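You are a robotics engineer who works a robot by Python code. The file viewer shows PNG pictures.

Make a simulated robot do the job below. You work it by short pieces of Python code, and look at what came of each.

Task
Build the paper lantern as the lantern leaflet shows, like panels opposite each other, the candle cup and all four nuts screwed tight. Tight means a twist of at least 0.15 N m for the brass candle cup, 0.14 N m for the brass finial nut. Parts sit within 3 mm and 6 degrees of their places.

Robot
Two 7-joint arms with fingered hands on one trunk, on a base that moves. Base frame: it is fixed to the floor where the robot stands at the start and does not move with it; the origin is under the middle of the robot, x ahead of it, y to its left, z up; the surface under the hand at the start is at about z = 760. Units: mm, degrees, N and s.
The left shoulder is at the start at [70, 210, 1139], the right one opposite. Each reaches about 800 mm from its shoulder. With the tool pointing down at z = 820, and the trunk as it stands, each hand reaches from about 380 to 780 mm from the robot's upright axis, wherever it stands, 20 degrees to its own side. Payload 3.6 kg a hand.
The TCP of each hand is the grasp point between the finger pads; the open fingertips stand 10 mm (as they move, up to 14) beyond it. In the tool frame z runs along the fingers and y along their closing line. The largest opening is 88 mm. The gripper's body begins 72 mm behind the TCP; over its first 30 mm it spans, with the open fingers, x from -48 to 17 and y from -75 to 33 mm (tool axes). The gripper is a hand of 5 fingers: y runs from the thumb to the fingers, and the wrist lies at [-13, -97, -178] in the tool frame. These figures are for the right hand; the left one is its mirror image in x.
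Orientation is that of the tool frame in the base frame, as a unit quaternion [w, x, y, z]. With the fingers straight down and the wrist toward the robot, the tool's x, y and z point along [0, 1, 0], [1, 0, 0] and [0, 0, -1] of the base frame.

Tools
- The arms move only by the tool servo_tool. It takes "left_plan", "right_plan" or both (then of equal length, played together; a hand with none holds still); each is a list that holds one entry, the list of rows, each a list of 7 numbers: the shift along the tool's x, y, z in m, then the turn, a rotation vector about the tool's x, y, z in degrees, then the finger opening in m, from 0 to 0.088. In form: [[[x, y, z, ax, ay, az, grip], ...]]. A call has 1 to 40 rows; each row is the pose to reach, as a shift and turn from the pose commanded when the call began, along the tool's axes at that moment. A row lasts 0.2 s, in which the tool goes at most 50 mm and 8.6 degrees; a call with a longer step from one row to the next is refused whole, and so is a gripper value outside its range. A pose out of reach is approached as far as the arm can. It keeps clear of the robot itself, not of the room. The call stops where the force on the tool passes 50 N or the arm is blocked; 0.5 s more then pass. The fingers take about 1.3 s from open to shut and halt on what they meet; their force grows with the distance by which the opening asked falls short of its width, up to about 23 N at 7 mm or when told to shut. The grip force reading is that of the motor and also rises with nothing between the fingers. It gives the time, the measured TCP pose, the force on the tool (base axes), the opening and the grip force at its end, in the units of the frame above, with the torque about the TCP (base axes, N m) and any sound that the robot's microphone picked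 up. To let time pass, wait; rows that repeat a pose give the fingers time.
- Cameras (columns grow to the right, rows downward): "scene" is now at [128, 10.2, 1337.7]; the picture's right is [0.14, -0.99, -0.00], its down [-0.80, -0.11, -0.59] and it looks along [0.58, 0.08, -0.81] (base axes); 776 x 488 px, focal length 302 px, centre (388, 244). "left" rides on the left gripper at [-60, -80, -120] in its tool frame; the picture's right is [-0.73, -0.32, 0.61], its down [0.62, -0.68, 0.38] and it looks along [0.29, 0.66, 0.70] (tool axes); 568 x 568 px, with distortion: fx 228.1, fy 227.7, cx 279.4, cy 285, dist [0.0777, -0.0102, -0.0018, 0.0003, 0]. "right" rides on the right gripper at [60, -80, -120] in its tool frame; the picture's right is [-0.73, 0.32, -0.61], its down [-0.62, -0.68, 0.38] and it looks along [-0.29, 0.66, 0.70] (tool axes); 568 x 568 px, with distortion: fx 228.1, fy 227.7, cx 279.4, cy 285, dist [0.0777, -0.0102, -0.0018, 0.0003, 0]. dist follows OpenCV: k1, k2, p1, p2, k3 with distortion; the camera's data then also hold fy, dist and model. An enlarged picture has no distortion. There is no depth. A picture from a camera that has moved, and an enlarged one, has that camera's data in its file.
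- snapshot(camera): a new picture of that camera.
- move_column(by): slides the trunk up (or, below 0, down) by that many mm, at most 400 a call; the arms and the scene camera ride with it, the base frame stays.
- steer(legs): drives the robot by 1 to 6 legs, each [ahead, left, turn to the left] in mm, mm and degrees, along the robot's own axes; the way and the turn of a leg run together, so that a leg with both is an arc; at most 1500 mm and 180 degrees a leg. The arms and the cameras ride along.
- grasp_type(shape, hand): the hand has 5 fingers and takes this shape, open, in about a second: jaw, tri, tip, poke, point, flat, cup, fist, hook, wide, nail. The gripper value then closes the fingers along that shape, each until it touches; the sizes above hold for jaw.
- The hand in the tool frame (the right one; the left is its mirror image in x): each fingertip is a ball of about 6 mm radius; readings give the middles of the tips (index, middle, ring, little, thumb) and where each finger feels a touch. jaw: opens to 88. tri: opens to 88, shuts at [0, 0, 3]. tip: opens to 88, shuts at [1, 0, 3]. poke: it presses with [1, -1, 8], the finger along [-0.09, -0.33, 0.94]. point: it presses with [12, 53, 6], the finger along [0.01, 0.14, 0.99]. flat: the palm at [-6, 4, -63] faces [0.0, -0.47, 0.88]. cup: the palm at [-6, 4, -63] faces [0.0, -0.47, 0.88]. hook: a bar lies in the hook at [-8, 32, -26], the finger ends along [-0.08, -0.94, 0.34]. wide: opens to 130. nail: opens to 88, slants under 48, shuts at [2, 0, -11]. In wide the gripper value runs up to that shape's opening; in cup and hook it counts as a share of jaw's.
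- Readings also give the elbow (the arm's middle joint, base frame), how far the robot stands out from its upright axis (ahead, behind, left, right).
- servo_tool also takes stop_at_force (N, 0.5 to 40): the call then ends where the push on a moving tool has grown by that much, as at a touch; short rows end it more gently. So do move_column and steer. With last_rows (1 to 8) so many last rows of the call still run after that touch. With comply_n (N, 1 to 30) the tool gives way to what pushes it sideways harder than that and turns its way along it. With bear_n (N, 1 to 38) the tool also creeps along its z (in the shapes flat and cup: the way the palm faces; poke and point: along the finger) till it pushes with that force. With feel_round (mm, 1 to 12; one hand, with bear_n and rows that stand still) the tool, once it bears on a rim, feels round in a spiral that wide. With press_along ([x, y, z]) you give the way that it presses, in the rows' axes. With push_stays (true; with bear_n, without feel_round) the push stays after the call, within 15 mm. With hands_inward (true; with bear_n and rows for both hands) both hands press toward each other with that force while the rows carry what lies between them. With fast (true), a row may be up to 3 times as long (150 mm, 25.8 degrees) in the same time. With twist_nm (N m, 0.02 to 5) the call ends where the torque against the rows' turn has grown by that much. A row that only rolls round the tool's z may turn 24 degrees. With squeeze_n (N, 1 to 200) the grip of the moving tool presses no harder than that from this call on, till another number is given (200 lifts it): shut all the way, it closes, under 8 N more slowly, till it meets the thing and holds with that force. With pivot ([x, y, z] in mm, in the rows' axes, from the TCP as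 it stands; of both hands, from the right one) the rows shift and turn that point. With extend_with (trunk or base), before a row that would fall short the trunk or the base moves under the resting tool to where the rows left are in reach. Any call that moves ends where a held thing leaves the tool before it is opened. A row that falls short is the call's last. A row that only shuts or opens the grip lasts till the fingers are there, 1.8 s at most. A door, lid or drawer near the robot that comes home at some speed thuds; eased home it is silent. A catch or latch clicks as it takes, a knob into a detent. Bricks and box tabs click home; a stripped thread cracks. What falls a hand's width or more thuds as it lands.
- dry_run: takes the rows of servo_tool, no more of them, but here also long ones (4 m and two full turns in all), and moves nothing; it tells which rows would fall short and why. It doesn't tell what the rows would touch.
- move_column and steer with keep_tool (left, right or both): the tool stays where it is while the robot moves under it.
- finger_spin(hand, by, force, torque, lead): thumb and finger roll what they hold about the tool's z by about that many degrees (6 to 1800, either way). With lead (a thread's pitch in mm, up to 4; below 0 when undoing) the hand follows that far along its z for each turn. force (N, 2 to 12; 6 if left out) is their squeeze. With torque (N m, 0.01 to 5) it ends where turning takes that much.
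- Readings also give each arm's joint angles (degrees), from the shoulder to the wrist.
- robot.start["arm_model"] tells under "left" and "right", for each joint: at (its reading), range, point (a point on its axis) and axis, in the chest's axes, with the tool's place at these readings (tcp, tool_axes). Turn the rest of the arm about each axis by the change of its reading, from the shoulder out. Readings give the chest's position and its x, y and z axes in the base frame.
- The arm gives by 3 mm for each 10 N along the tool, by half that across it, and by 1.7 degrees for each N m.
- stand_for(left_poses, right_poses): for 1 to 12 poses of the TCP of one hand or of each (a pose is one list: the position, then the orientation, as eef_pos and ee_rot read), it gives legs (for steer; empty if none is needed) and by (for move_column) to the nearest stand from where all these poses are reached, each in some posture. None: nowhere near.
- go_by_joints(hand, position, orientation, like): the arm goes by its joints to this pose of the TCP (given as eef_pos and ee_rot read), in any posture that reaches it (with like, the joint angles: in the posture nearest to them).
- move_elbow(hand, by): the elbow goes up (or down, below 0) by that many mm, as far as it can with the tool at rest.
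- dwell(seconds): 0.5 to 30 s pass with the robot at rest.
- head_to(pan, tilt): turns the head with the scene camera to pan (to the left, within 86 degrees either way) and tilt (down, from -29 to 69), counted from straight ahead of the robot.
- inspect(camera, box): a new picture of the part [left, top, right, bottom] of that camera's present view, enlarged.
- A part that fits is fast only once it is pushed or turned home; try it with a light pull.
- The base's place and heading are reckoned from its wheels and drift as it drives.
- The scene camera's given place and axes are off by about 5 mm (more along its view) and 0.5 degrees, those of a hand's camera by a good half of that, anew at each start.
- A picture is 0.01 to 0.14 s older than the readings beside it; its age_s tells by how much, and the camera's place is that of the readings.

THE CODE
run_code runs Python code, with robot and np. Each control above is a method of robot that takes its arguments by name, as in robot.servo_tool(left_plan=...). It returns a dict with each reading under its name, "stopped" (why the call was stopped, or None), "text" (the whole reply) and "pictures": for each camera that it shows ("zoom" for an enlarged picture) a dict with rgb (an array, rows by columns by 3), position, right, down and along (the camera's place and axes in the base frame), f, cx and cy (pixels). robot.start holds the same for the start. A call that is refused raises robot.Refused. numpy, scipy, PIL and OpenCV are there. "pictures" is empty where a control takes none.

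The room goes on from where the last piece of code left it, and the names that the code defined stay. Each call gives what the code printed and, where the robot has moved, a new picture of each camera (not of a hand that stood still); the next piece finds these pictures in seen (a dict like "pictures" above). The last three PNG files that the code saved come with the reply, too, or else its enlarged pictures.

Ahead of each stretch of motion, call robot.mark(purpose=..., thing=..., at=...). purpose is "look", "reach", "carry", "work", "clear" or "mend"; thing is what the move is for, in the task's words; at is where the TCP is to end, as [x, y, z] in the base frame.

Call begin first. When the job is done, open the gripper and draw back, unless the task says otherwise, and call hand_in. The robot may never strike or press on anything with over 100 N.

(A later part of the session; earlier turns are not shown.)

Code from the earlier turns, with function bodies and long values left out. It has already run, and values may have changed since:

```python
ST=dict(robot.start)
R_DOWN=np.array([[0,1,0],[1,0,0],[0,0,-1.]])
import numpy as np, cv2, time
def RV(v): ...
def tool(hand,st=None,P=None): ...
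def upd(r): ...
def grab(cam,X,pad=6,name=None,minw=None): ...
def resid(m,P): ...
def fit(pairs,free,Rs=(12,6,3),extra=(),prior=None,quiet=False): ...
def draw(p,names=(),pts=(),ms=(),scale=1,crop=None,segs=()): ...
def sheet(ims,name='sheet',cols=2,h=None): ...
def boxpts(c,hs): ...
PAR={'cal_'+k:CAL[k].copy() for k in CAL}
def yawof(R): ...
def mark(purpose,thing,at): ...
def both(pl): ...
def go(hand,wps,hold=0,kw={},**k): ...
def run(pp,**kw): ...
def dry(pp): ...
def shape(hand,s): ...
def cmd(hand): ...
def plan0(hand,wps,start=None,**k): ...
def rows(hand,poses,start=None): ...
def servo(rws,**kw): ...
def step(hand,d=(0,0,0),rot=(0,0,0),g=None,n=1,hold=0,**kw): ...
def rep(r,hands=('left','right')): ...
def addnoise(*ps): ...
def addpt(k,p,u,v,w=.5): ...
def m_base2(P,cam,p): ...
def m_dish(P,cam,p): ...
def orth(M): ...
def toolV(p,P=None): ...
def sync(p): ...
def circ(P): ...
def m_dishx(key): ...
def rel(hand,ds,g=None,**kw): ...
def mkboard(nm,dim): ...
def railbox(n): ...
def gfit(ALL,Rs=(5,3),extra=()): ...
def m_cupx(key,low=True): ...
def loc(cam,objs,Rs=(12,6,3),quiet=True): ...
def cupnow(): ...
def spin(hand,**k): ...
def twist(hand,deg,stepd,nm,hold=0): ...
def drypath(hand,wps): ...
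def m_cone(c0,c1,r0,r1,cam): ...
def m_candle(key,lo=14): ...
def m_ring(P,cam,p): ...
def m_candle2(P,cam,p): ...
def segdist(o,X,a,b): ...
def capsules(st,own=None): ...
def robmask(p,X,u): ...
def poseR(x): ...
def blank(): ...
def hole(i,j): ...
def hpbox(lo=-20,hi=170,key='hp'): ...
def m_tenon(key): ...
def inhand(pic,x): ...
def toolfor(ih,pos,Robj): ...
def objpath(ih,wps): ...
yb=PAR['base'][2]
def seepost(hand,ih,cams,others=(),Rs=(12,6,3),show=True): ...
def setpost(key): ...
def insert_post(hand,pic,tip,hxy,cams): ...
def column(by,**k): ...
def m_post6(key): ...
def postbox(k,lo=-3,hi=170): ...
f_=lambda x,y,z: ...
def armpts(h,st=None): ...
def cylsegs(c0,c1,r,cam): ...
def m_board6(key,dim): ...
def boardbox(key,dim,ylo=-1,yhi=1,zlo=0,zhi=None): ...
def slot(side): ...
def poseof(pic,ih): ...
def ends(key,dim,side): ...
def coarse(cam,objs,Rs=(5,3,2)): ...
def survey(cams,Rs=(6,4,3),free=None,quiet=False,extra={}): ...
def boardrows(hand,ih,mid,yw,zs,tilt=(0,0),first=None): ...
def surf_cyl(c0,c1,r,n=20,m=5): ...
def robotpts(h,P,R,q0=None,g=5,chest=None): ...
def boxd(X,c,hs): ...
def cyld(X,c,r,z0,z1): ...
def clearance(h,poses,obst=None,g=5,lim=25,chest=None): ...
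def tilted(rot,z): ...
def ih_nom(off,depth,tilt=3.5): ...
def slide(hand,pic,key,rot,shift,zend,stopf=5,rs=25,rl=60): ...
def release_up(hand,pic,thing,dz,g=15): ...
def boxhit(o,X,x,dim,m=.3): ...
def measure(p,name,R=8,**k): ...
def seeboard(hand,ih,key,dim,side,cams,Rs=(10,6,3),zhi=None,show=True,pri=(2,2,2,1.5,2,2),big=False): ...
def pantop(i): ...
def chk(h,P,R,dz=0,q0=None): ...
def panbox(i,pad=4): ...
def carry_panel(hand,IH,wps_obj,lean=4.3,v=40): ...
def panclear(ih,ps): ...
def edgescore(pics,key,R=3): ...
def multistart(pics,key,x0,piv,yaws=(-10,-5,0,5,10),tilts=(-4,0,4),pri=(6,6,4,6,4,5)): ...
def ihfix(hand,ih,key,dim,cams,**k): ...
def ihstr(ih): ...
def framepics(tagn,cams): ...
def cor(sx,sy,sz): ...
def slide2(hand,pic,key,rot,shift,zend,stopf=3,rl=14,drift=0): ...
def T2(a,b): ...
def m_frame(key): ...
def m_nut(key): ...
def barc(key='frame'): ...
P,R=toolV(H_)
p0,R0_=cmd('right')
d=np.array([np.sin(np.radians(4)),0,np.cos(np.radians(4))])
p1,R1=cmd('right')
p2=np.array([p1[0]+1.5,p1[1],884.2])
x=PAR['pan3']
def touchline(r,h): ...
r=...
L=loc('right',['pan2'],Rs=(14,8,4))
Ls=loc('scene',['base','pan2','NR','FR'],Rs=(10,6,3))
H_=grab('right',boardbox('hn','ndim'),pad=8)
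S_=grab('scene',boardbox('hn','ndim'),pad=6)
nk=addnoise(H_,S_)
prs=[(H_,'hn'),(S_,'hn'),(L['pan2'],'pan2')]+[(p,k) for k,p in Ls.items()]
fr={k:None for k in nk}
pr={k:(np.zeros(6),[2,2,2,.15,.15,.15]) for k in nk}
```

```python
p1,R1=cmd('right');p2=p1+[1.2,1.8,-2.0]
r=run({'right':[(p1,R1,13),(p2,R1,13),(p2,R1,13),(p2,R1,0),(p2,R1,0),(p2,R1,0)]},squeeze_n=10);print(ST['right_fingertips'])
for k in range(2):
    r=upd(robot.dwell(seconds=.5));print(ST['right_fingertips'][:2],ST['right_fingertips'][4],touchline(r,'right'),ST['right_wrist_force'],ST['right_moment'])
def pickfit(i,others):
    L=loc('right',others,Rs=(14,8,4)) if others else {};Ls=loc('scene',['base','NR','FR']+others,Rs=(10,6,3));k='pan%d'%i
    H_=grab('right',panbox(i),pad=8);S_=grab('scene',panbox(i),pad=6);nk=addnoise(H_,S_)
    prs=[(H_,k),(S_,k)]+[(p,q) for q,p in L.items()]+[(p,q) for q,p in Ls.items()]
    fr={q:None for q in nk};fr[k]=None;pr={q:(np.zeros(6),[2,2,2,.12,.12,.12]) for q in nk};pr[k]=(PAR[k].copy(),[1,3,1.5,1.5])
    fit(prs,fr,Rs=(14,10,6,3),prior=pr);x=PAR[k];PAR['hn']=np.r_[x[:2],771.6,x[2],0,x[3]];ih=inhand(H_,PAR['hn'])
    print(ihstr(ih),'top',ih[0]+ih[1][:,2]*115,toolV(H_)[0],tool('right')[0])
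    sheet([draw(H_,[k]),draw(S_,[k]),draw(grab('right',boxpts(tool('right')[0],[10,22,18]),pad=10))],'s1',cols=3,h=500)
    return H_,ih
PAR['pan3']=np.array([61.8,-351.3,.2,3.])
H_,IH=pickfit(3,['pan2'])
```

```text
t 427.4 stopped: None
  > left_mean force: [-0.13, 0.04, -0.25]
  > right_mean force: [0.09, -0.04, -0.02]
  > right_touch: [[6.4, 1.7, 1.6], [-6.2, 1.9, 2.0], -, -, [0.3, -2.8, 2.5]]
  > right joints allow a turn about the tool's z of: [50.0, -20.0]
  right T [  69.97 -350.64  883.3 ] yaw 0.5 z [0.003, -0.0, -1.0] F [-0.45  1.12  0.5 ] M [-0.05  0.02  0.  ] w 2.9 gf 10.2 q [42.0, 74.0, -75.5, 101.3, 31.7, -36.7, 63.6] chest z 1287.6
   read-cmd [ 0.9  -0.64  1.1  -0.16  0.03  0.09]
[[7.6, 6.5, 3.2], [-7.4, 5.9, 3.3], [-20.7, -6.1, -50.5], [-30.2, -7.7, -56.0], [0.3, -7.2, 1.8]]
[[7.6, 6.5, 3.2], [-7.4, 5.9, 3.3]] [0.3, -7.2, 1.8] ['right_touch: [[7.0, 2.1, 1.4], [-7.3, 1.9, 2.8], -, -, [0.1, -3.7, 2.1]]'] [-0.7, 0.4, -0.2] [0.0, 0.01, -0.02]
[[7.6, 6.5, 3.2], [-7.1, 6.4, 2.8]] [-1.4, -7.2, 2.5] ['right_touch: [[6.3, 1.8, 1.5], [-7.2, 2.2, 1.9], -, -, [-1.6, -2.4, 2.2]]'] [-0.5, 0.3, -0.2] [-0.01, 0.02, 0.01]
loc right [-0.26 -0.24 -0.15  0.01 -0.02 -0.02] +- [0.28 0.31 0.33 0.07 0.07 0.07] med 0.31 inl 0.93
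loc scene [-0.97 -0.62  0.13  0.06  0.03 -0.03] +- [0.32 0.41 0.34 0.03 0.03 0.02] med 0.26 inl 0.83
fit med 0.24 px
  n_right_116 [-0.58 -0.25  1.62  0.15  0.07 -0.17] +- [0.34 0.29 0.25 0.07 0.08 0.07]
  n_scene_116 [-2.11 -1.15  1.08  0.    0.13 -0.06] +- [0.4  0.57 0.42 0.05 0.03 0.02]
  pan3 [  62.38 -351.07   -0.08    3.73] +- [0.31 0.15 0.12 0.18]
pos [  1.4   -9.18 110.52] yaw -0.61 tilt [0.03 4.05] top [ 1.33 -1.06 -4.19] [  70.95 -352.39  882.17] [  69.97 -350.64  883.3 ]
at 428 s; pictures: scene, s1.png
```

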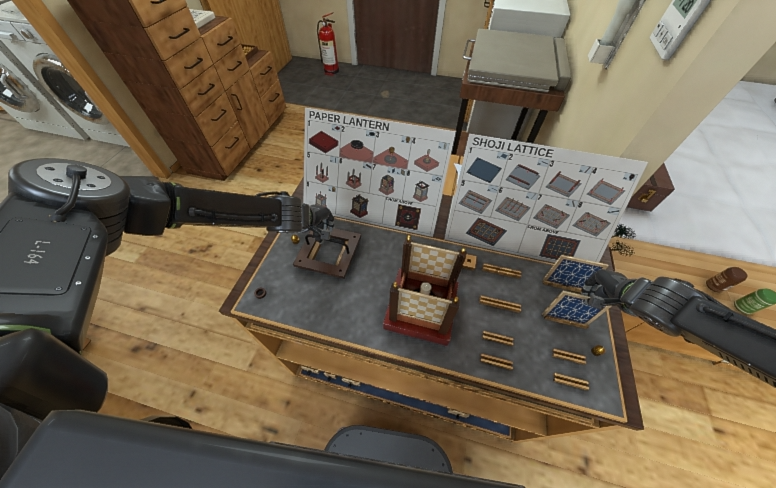

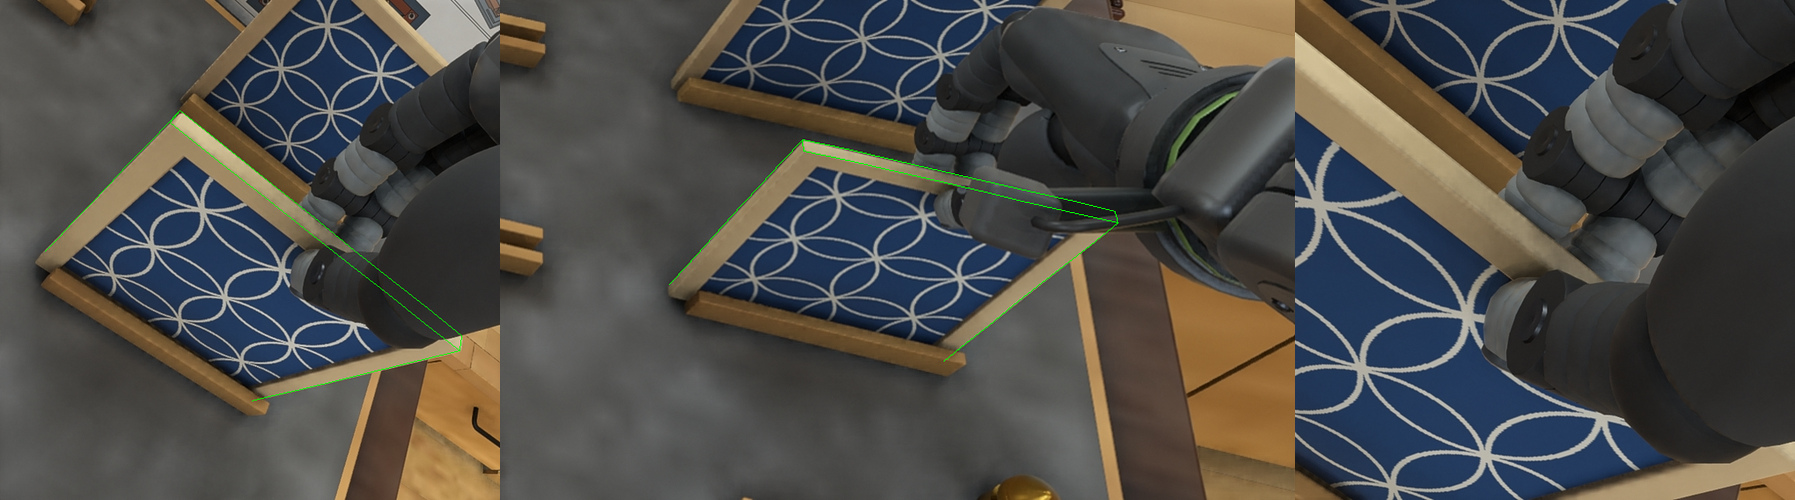

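```python
p1,R1=cmd('right');p2=p1+[0,0,2.3]
r=run({'right':[(p1,R1,11),(p2,R1,11),(p2,R1,11),(p2,R1,0),(p2,R1,0),(p2,R1,0)]},squeeze_n=10);print(ST['right_fingertips'])
H_,IH=pickfit(3,['pan2'])
```

```text
t 431.7 stopped: None
  > left_mean force: [-0.07, -0.06, -0.07]
  > right_mean force: [0.01, -0.1, 0.15]
  > right_touch: [[8.2, 2.2, 2.1], [-7.4, 1.8, 2.7], -, -, [0.1, -2.4, 3.2]]
  > right joints allow a turn about the tool's z of: [50.0, -20.0]
  right T [  68.77 -348.94  885.  ] yaw 0.6 z [0.006, 0.002, -1.0] F [-0.26 -0.44  1.1 ] M [-0.02  0.04  0.02] w 1.0 gf 9.6 q [42.1, 74.2, -75.5, 101.6, 32.0, -37.0, 63.5] chest z 1287.6
   read-cmd [-0.3   1.06  0.5  -0.03 -0.16  0.16]
[[7.6, 6.5, 3.2], [-7.9, 4.9, 3.7], [-20.6, -6.2, -54.1], [-31.4, -6.9, -58.3], [-0.6, -6.6, 1.3]]
loc right [ 0.59  0.32  0.57 -0.    0.04  0.01] +- [0.28 0.32 0.33 0.07 0.07 0.07] med 0.24 inl 0.87
loc scene [-0.92 -0.65  0.05  0.06  0.02 -0.03] +- [0.31 0.41 0.34 0.03 0.03 0.02] med 0.25 inl 0.82
fit med 0.20 px
  n_right_117 [ 0.91  1.41 -3.05 -0.05  0.   -0.08] +- [0.35 0.3  0.25 0.07 0.08 0.07]
  n_scene_117 [-1.78 -0.82  0.92  0.03  0.1  -0.05] +- [0.39 0.57 0.41 0.05 0.03 0.02]
  pan3 [  62.16 -350.51    0.11    3.4 ] +- [0.31 0.15 0.13 0.18]
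pos [  1.19  -3.13 113.99] yaw -0.38 tilt [0.   3.47] top [ 1.18  3.83 -0.79] [  65.17 -351.73  885.6 ] [  68.77 -348.94  885.  ]
at 432 s; pictures: scene, s1.png
```

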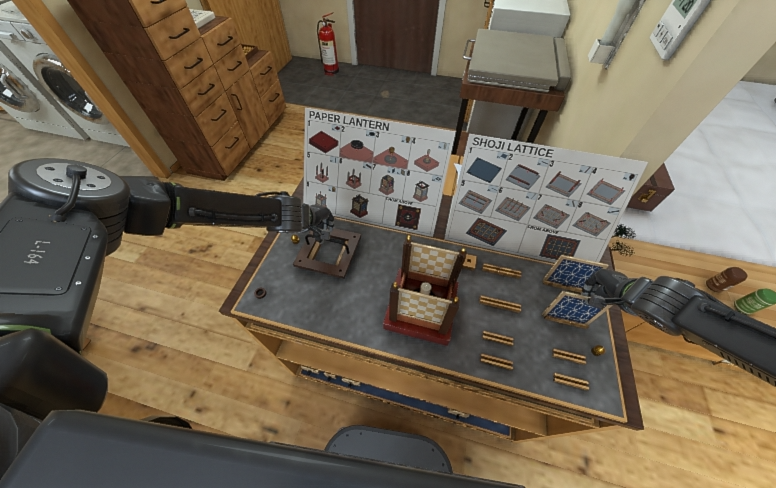

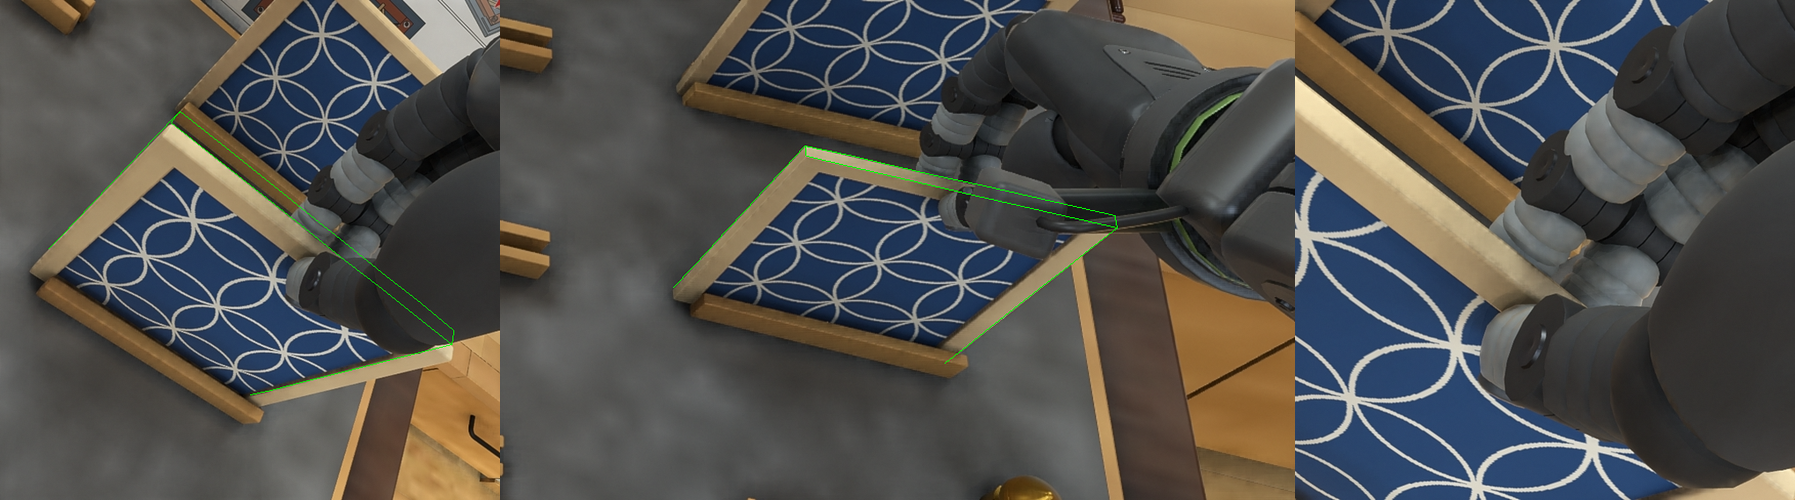

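```python
IH=(np.array([1.3,-8.2,112.7]),R_DOWN.T@RV([0,3.6,0]));m_=slot('left')
ps=carry_panel('right',IH,[110,([45,-260,985],35),([5,-110,996],80),([m_[0],m_[1]-15,997],90+yb),(np.r_[m_[:2],988],90+yb)],lean=3.6)
mark('carry','blue panel',np.r_[m_[:2],955])
r=run({'right':ps});print(ST['right_fingertips'])
IH2=ihfix('right',IH,'hn','ndim',['right','scene'],yaws=(-10,-5,0,5,10),tilts=(-3,0,3));print(ihstr(IH2))
pic,mid,yw=seeboard('right',IH2,'hn','ndim','left',['right','scene'],Rs=(8,5,3),zhi=25)
print(ihstr(inhand(pic,PAR['hn'])))
```

```text
t 437.8 stopped: None
  > right_touch: [[7.0, 1.6, 3.7], [-7.4, 1.1, 3.8], -, -, [-0.9, -3.0, 3.4]]
  > right joints allow a turn about the tool's z of: [170.0, -70.0]
  right T [   1.37   55.45 1098.5 ] yaw 90.2 z [-0.004, 0.058, -0.998] F [-0.15 -1.01  0.2 ] M [-0.02  0.02  0.07] w 0.2 gf 9.9 q [71.6, 31.3, -69.8, 105.2, 86.8, -64.4, -14.4] chest z 1287.4
   read-cmd [ 1.   -0.73 -2.49 -0.3   0.24 -0.21]
[[7.6, 6.5, 3.2], [-6.5, 4.7, 3.2], [-20.9, -2.5, -55.3], [-30.7, -3.9, -58.7], [-0.4, -6.3, 2.1]]
loc right [ 0.32  0.04  1.36  0.24 -0.06 -0.14] med 0.26 inl 0.91
loc scene [ 0.28  0.72  1.18  0.11 -0.07 -0.21] med 0.31 inl 0.86
tilts {'NL': [-0.18, 0.33], 'FL': [-0.21, 0.25], 'NR': [-0.01, 0.21], 'FR': [0.21, 0.07]}
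  179 [  0.71  54.91 985.83  88.77   0.04   0.19]
  177 [  0.46  54.9  985.89  88.76   0.08   0.31]
  156 [  0.12  55.17 993.21  88.61   0.76   0.53]
  132 [  1.32  57.25 987.7   88.33   1.95  -0.2 ]
pos [  1.45  -8.44 113.35] yaw -1.55 tilt [0.   3.51]
loc right [ 0.28  0.04  1.4   0.24 -0.06 -0.15] med 0.25 inl 0.92
loc scene [ 0.3   0.61  1.37  0.1  -0.07 -0.21] med 0.30 inl 0.87
tilts {'NL': [-0.17, 0.32], 'FL': [-0.21, 0.23], 'NR': [0.04, 0.32], 'FR': [0.21, 0.07]}
predicted [  0.69  54.91 985.76  88.78   0.04   0.19]
  right board 236 med 0.17;  right fix 867 med 0.29;  scene board 374 med 0.24;  scene fix 755 med 0.29;
 noise [array([ 0.34,  0.1 ,  1.93,  0.22, -0.15, -0.16]), array([ 0.64, -0.14,  2.27,  0.03, -0.09, -0.19])] tilts {'NL': [-0.12, 0.1], 'FL': [-0.14, 0.11], 'NR': [0.1, 0.07], 'FR': [0.16, 0.03]}
  hn [  0.03  54.8  986.1   88.83   0.1    0.62] +- [0.2  0.2  0.18 0.05 0.07 0.07]
  end [ 52.5   53.72 985.53] to groove [ -0.67   2.06 -26.93]
  end [-52.43  55.87 986.67] to groove [ -0.7   -0.86 -28.07]
pos [  2.14  -8.61 112.53] yaw -1.54 tilt [0.39 3.37]
at 438 s; pictures: scene, right, s1.png
```

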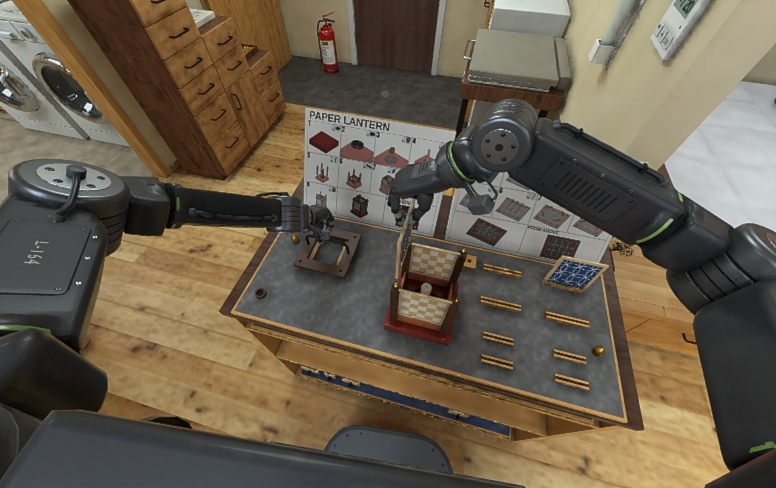

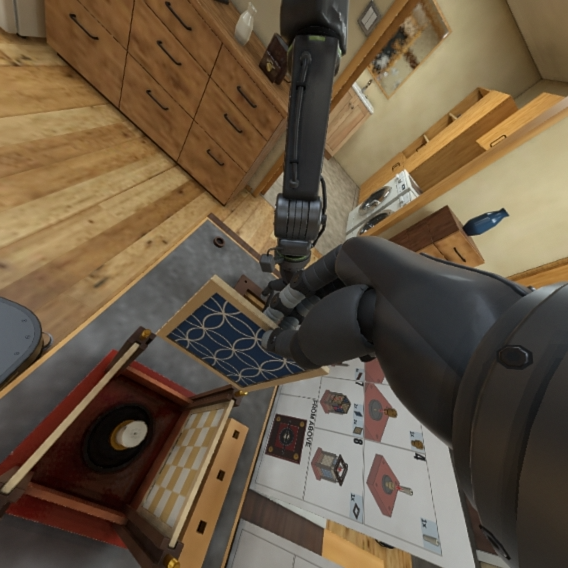

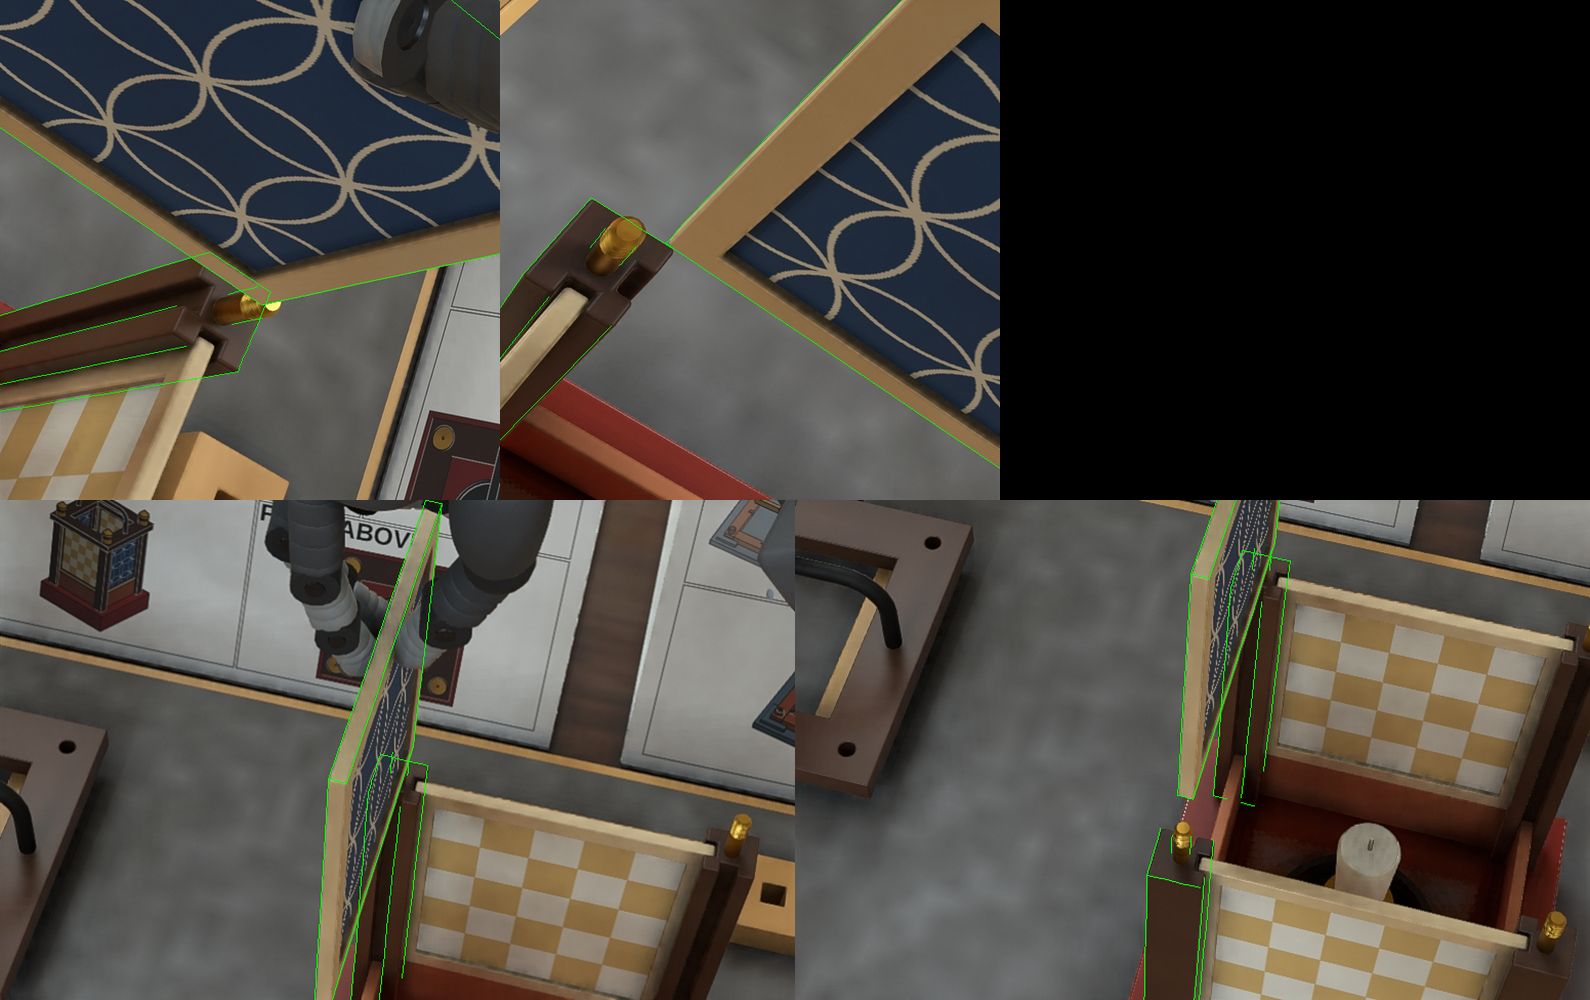

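```python
IH=inhand(pic,PAR['hn']);sync(pic)
r=run({'right':boardrows('right',IH,mid,yw,[983,976,968,963.5,962.5])},stop_at_force=4);print(ST['right_fingertips'])
IH2=ihfix('right',IH,'hn','ndim',['right','scene'],yaws=(-4,0,4,8),tilts=(-2,0,2));print(ihstr(IH2))
pic,mid,yw=seeboard('right',IH2,'hn','ndim','left',['right','scene'],Rs=(8,5,3),zhi=25)
print(ihstr(inhand(pic,PAR['hn'])))
```

```text
visual-cmd [ 2.24  0.4  -2.06] [-0.13  0.23 -0.02]
t 439.5 stopped: None
  > right_touch: [[6.6, 2.5, 2.7], [-7.2, 0.7, 3.3], -, -, [0.7, -3.6, 1.7]]
  > right joints allow a turn about the tool's z of: [170.0, -80.0]
  right T [   1.01   56.53 1076.7 ] yaw 91.7 z [0.006, 0.062, -0.998] F [ 0.28 -0.1  -1.2 ] M [-0.03 -0.02  0.  ] w 1.7 gf 10.1 q [69.1, 31.1, -70.9, 104.7, 85.2, -62.5, -17.5] chest z 1287.4
   read-cmd [ 0.36 -0.89  1.35  0.17 -0.03 -0.27]
[[7.6, 6.5, 3.2], [-6.5, 4.7, 3.2], [-20.9, -2.5, -55.3], [-30.7, -3.9, -58.7], [-0.2, -6.3, 2.2]]
loc right [ 0.07  0.1   1.68  0.2  -0.11 -0.16] med 0.34 inl 0.88
loc scene [ 0.51  0.81  1.76  0.11 -0.08 -0.23] med 0.29 inl 0.85
tilts {'NL': [-0.15, 0.09], 'FL': [-0.21, 0.13], 'NR': [-0.03, 0.15], 'FR': [0.16, 0.01]}
  191 [  0.02  53.72 963.29  89.2   -0.99  -0.25]
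  191 [  0.02  53.72 963.29  89.2   -0.99  -0.25]
  145 [  0.11  56.55 964.64  89.14   0.98  -0.31]
  140 [  1.31  56.32 965.03  88.75   0.97  -1.  ]
pos [  2.31 -11.1  112.3 ] yaw -2.78 tilt [0.3  4.65]
loc right [ 0.01  0.03  1.63  0.2  -0.1  -0.17] med 0.34 inl 0.88
loc scene [ 0.54  0.69  1.72  0.1  -0.08 -0.22] med 0.30 inl 0.85
tilts {'NL': [-0.15, 0.06], 'FL': [-0.23, 0.12], 'NR': [-0.04, 0.11], 'FR': [0.17, 0.01]}
predicted [ -0.04  53.71 963.34  89.2   -0.99  -0.26]
  right board 243 med 0.15;  right fix 854 med 0.31;  scene board 365 med 0.28;  scene fix 724 med 0.25;
 noise [array([ 0.03,  0.16,  1.72,  0.21, -0.13, -0.18]), array([ 0.9 ,  0.27,  1.9 ,  0.07, -0.11, -0.21])] tilts {'NL': [-0.12, 0.06], 'FL': [-0.18, 0.09], 'NR': [0.11, 0.05], 'FR': [0.16, 0.0]}
  hn [ -0.02  53.66 963.48  89.24  -1.02  -0.22] +- [0.18 0.18 0.17 0.05 0.07 0.08]
  end [ 52.46  52.97 963.7 ] to groove [-0.71  2.92 -5.1 ]
  end [-52.49  54.36 963.26] to groove [-0.72  0.66 -4.66]
pos [  2.3  -11.1  112.02] yaw -2.77 tilt [0.32 4.67]
at 439 s; pictures: scene, right, s1.png
```

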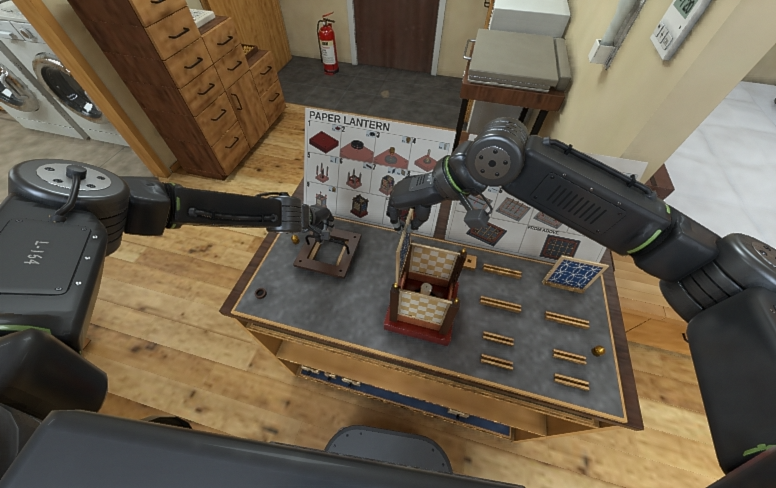

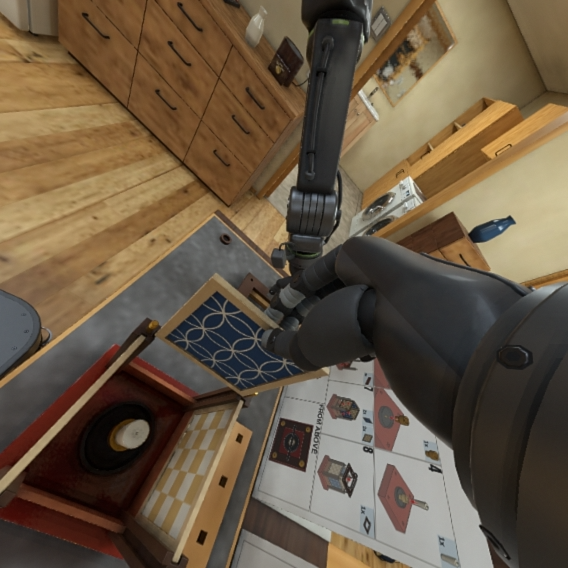

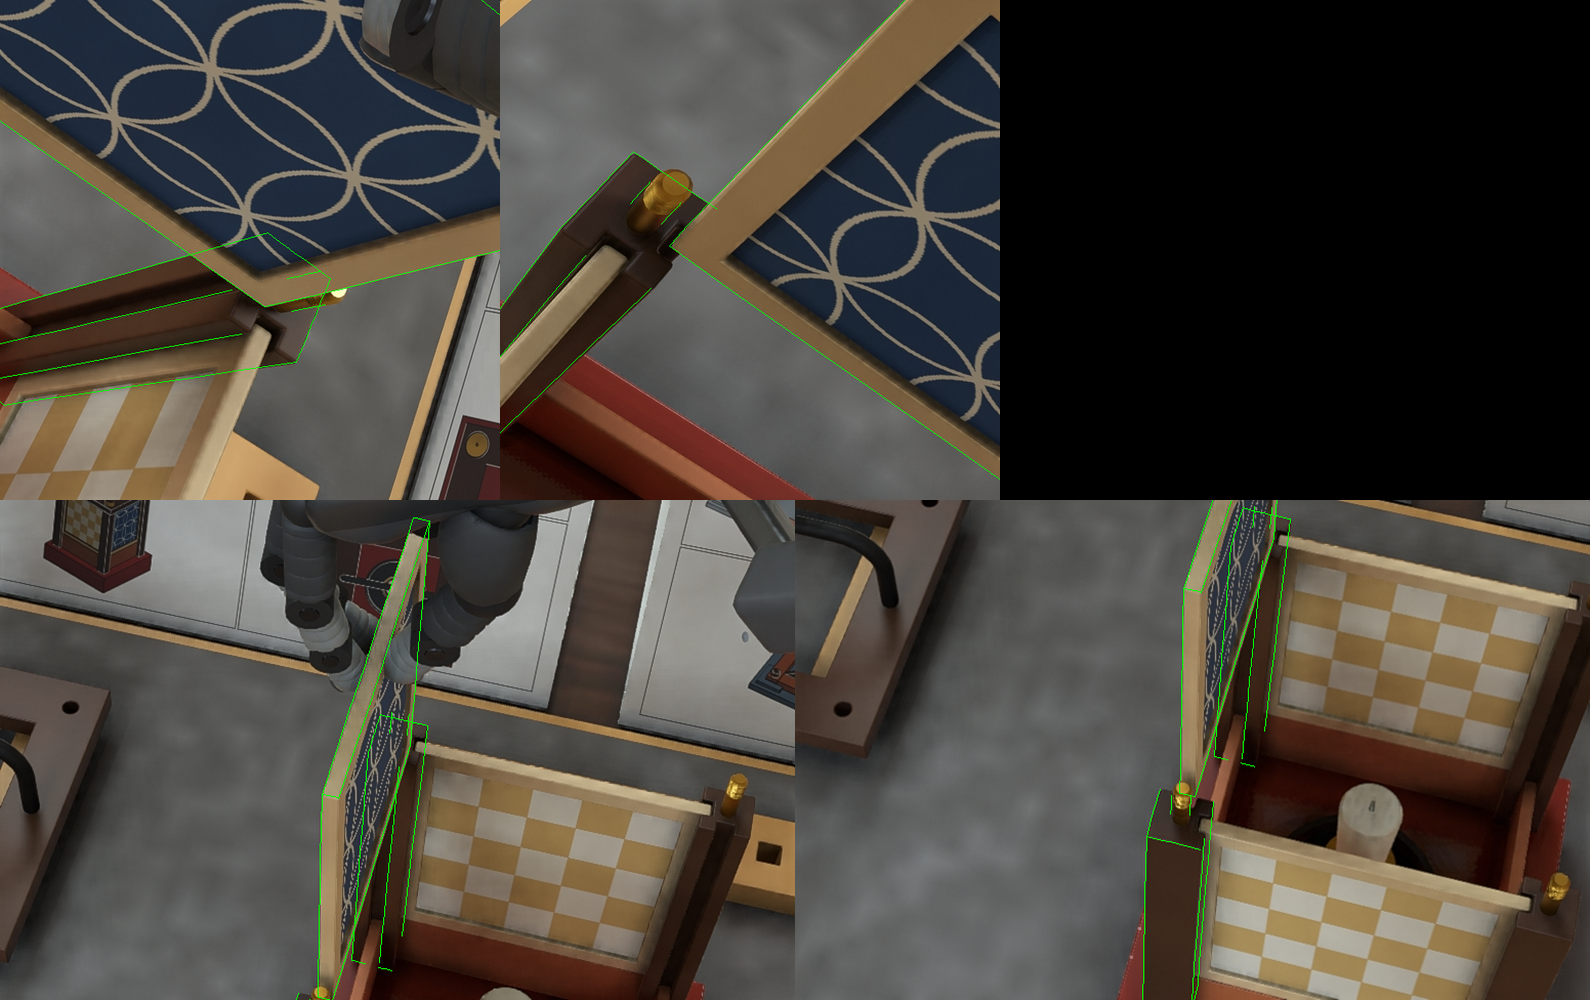

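```python
IH=inhand(pic,PAR['hn']);sync(pic)
r=run({'right':boardrows('right',IH,mid+[0,.1,0],yw+.2,[961.5,961,958.5,955,951])},stop_at_force=3);print(ST['right_fingertips'])
IH2=ihfix('right',IH,'hn','ndim',['right','scene'],yaws=(-4,0,4),tilts=(-2,0,2));print(ihstr(IH2))
pic,mid,yw=seeboard('right',IH2,'hn','ndim','left',['right','scene'],Rs=(8,5,3),zhi=25)
print(ihstr(inhand(pic,PAR['hn'])))
```

```text
visual-cmd [0.49 0.25 0.64] [ 0.28 -0.11  0.05]
t 441.0 stopped: None
  > right_touch: [[7.4, 2.1, 3.3], [-6.8, 1.3, 2.7], -, -, [-0.4, -2.9, 2.6]]
  > right joints allow a turn about the tool's z of: [180.0, -80.0]
  right T [   0.33   57.31 1064.8 ] yaw 93.4 z [0.001, 0.079, -0.997] F [ 0.5  -0.39  0.2 ] M [-0.01 -0.01  0.03] w 0.8 gf 9.8 q [68.6, 31.4, -72.1, 103.7, 86.8, -60.6, -20.6] chest z 1285.1
   read-cmd [-0.48 -0.28  1.24 -0.17 -0.01 -0.11]
[[7.6, 6.5, 3.2], [-6.5, 4.7, 3.2], [-20.9, -2.5, -55.3], [-30.7, -3.9, -58.7], [-0.9, -6.9, 1.9]]
loc right [0.79 0.47 1.38 0.01 0.09 0.03] med 0.29 inl 0.94
loc scene [ 0.73  0.94  2.15  0.11 -0.09 -0.2 ] med 0.28 inl 0.87
tilts {'NL': [-0.09, -0.09], 'FL': [-0.43, -0.01], 'NR': [-0.03, 0.11], 'FR': [0.16, -0.0]}
  182 [ -0.86  55.92 951.62  91.02  -0.04  -0.11]
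  182 [ -0.86  55.92 951.61  91.02  -0.04  -0.11]
  182 [ -0.86  55.92 951.61  91.02  -0.04  -0.11]
  182 [ -0.86  55.92 951.61  91.02  -0.04  -0.11]
pos [  1.96 -11.25 112.36] yaw -2.23 tilt [0.22 4.68]
loc right [0.8  0.43 1.38 0.01 0.09 0.03] med 0.28 inl 0.93
loc scene [ 0.73  0.94  2.16  0.11 -0.09 -0.2 ] med 0.28 inl 0.87
tilts {'NL': [-0.1, -0.09], 'FL': [-0.43, -0.01], 'NR': [-0.04, 0.14], 'FR': [0.16, -0.01]}
predicted [ -0.86  55.92 951.63  91.02  -0.04  -0.11]
  right board 238 med 0.11;  right fix 764 med 0.30;  scene board 357 med 0.35;  scene fix 740 med 0.26;
 noise [array([ 0.83,  0.23,  1.7 , -0.06,  0.04,  0.07]), array([ 0.46,  1.38,  2.44,  0.14, -0.06, -0.16])] tilts {'NL': [-0.11, -0.13], 'FL': [-0.41, -0.07], 'NR': [0.06, -0.08], 'FR': [0.17, -0.08]}
  hn [ -0.95  55.94 951.63  91.    -0.06  -0.04] +- [0.18 0.17 0.17 0.05 0.07 0.08]
  end [ 51.52  56.86 951.66] to groove [-0.23 -0.4   6.94]
  end [-53.42  55.02 951.59] to groove [-0.24  0.01  7.01]
pos [  1.98 -11.27 112.13] yaw -2.20 tilt [0.26 4.64]
at 441 s; pictures: scene, right, s1.png
```

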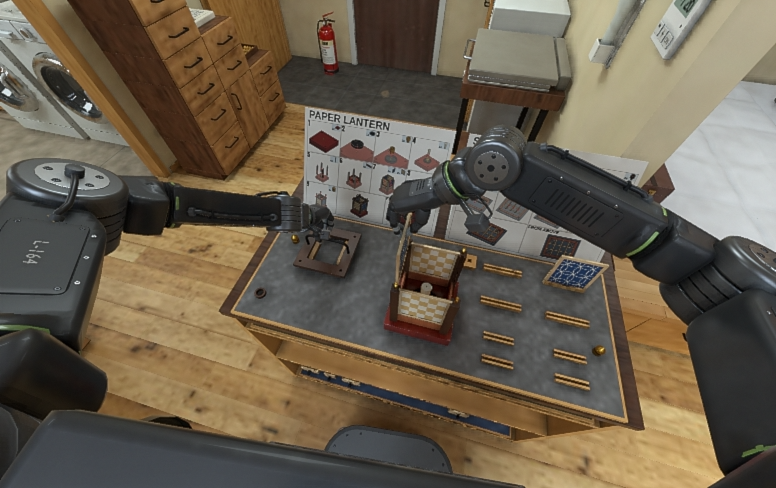

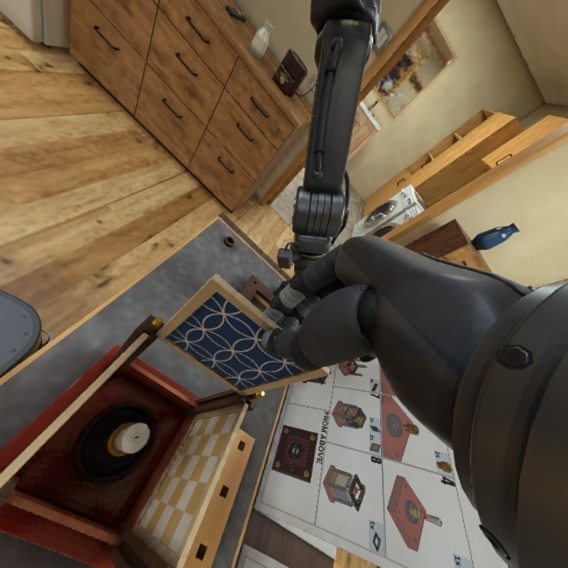

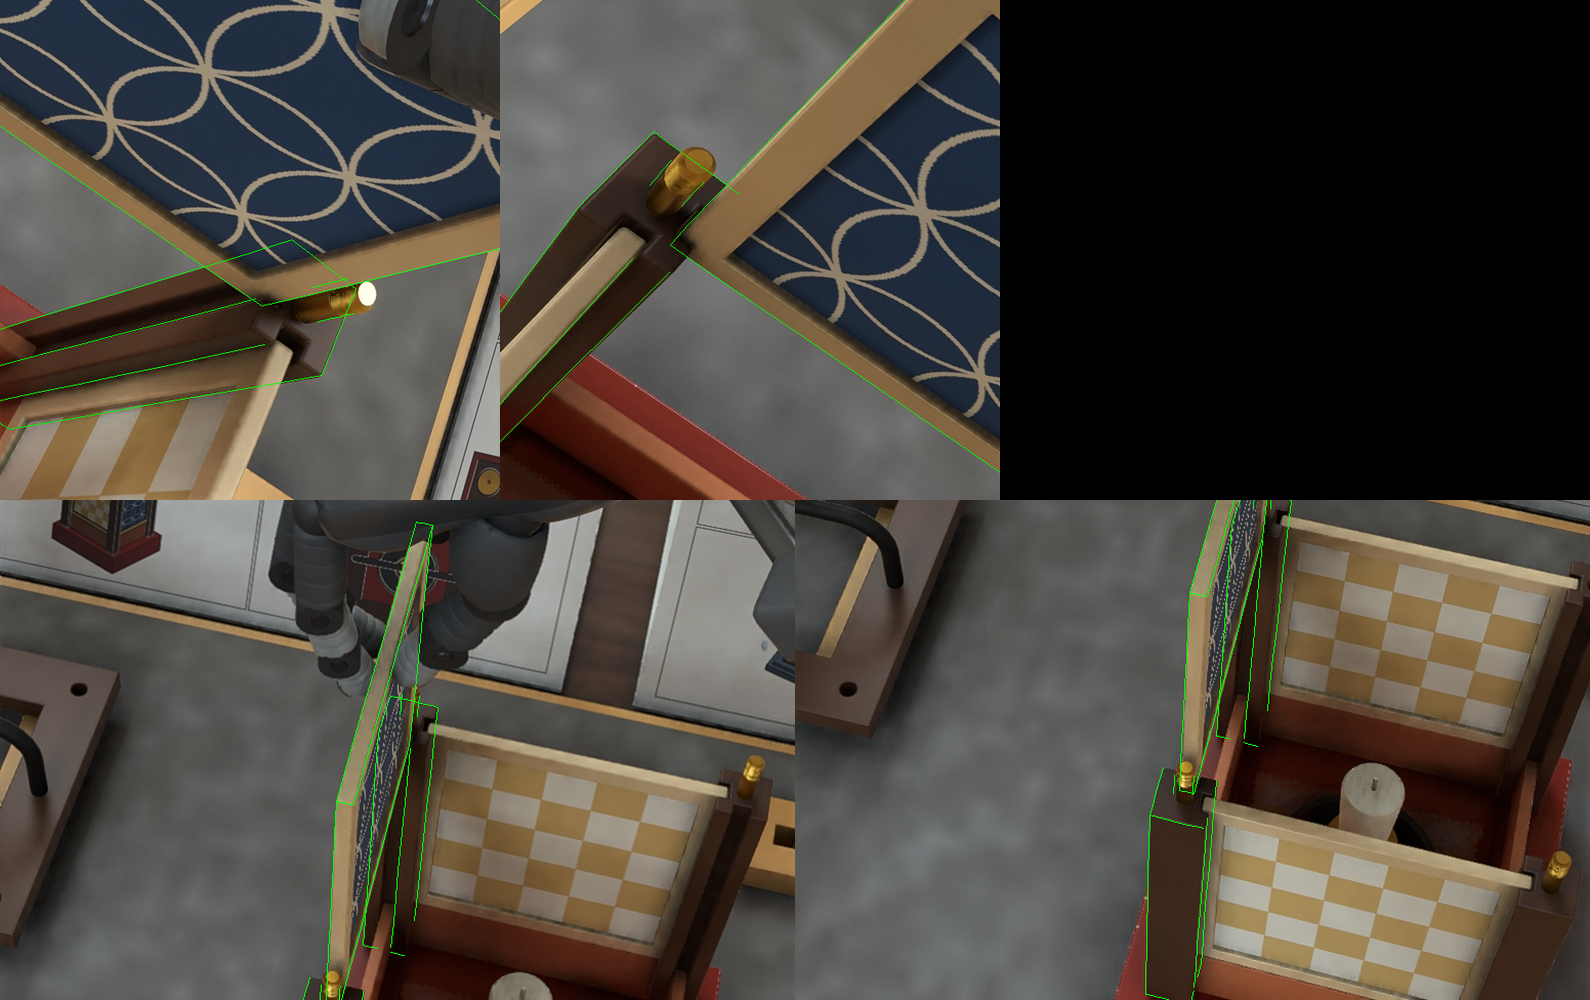

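```python
IH=inhand(pic,PAR['hn'])
r=slide2('right',pic,'hn',[0,0,-.6],[0,-1.3,0],845,stopf=3.5);print(ST['right_fingertips'])
IH2=ihfix('right',IH,'hn','ndim',['right','scene'],yaws=(-3,0,3),tilts=(0,));print(ihstr(IH2))
pic,mid,yw=seeboard('right',IH2,'hn','ndim','left',['right','scene'],Rs=(8,5,3),show=False)
E=[grab('right',boardbox('hn','ndim',-1,-.4,90,115),pad=8),grab('right',boardbox('hn','ndim',.4,1,90,115),pad=8),grab('right',boardbox('hn','ndim',-1,1,-10,10),pad=8),grab('scene',boxpts([0,-3,900],[70,70,80]),pad=5)]
sheet([draw(p,['hn']) for p in E],'s1',h=480)
```

```text
visual-cmd [-0.5   0.72  0.75] [-0.1   0.02 -0.24]
t 445.8 stopped: None
  > right_touch: [[7.3, 1.8, 3.2], [-7.1, 1.3, 3.2], -, -, [-1.1, -4.0, 2.2]]
  > right joints allow a turn about the tool's z of: [70.0, -100.0]
  right T [  0.53  54.27 959.  ] yaw 92.8 z [0.001, 0.079, -0.997] F [-0.32 -0.31  0.9 ] M [-0.02 -0.02 -0.01] w 1.1 gf 10.1 q [57.9, 30.3, -76.2, 97.1, 80.6, -51.9, -28.6] chest z 1285.1
   read-cmd [ 0.2  -2.75  1.32 -0.07 -0.01  0.15]
[[7.6, 6.5, 3.2], [-6.5, 4.7, 3.2], [-20.9, -2.5, -55.3], [-30.7, -3.9, -58.7], [0.2, -8.1, 1.5]]
loc right [ 0.41 -1.08  1.61 -0.2   0.04  0.2 ] med 0.31 inl 0.78
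loc scene [ 0.5   0.61  1.41  0.08 -0.09 -0.24] med 0.38 inl 0.77
tilts {'NL': [-0.1, -0.11], 'FL': [0.31, -0.04], 'NR': [0.03, 0.24], 'FR': [0.28, -0.06]}
  130 [ -3.89  54.86 844.67  89.59   0.51  -0.05]
  129 [ -3.91  54.81 844.78  89.7    0.54   0.1 ]
  129 [ -3.95  54.8  844.8   89.64   0.53  -0.02]
pos [  4.29  -9.91 111.98] yaw -2.91 tilt [0.13 3.83]
loc right [ 0.48 -1.    1.74 -0.21  0.02  0.23] med 0.29 inl 0.81
loc scene [ 0.58  0.69  1.62  0.09 -0.09 -0.22] med 0.35 inl 0.81
tilts {'NL': [-0.08, -0.08], 'FL': [0.33, -0.01], 'NR': [0.01, 0.31], 'FR': [0.32, -0.06]}
predicted [ -3.87  54.85 844.55  89.58   0.5   -0.01]
  right board 193 med 0.12;  right fix 444 med 0.27;  scene board 216 med 0.56;  scene fix 550 med 0.31;
 noise [array([ 0.42, -0.92,  2.29, -0.16,  0.02,  0.25]), array([ 0.5 ,  0.66,  1.65,  0.09, -0.08, -0.22])] tilts {'NL': [-0.12, -0.04], 'FL': [-0.15, 0.02], 'NR': [0.11, 0.05], 'FR': [0.28, -0.04]}
  hn [ -4.25  55.1  844.8   89.6    0.7    0.23] +- [0.15 0.09 0.14 0.07 0.08 0.1 ]
  end [ 48.22  54.74 844.58] to groove [  3.31   1.08 114.02]
  end [-56.73  55.46 845.02] to groove [  3.31  -0.43 113.59]
at 446 s; pictures: scene, right, s1.png
```

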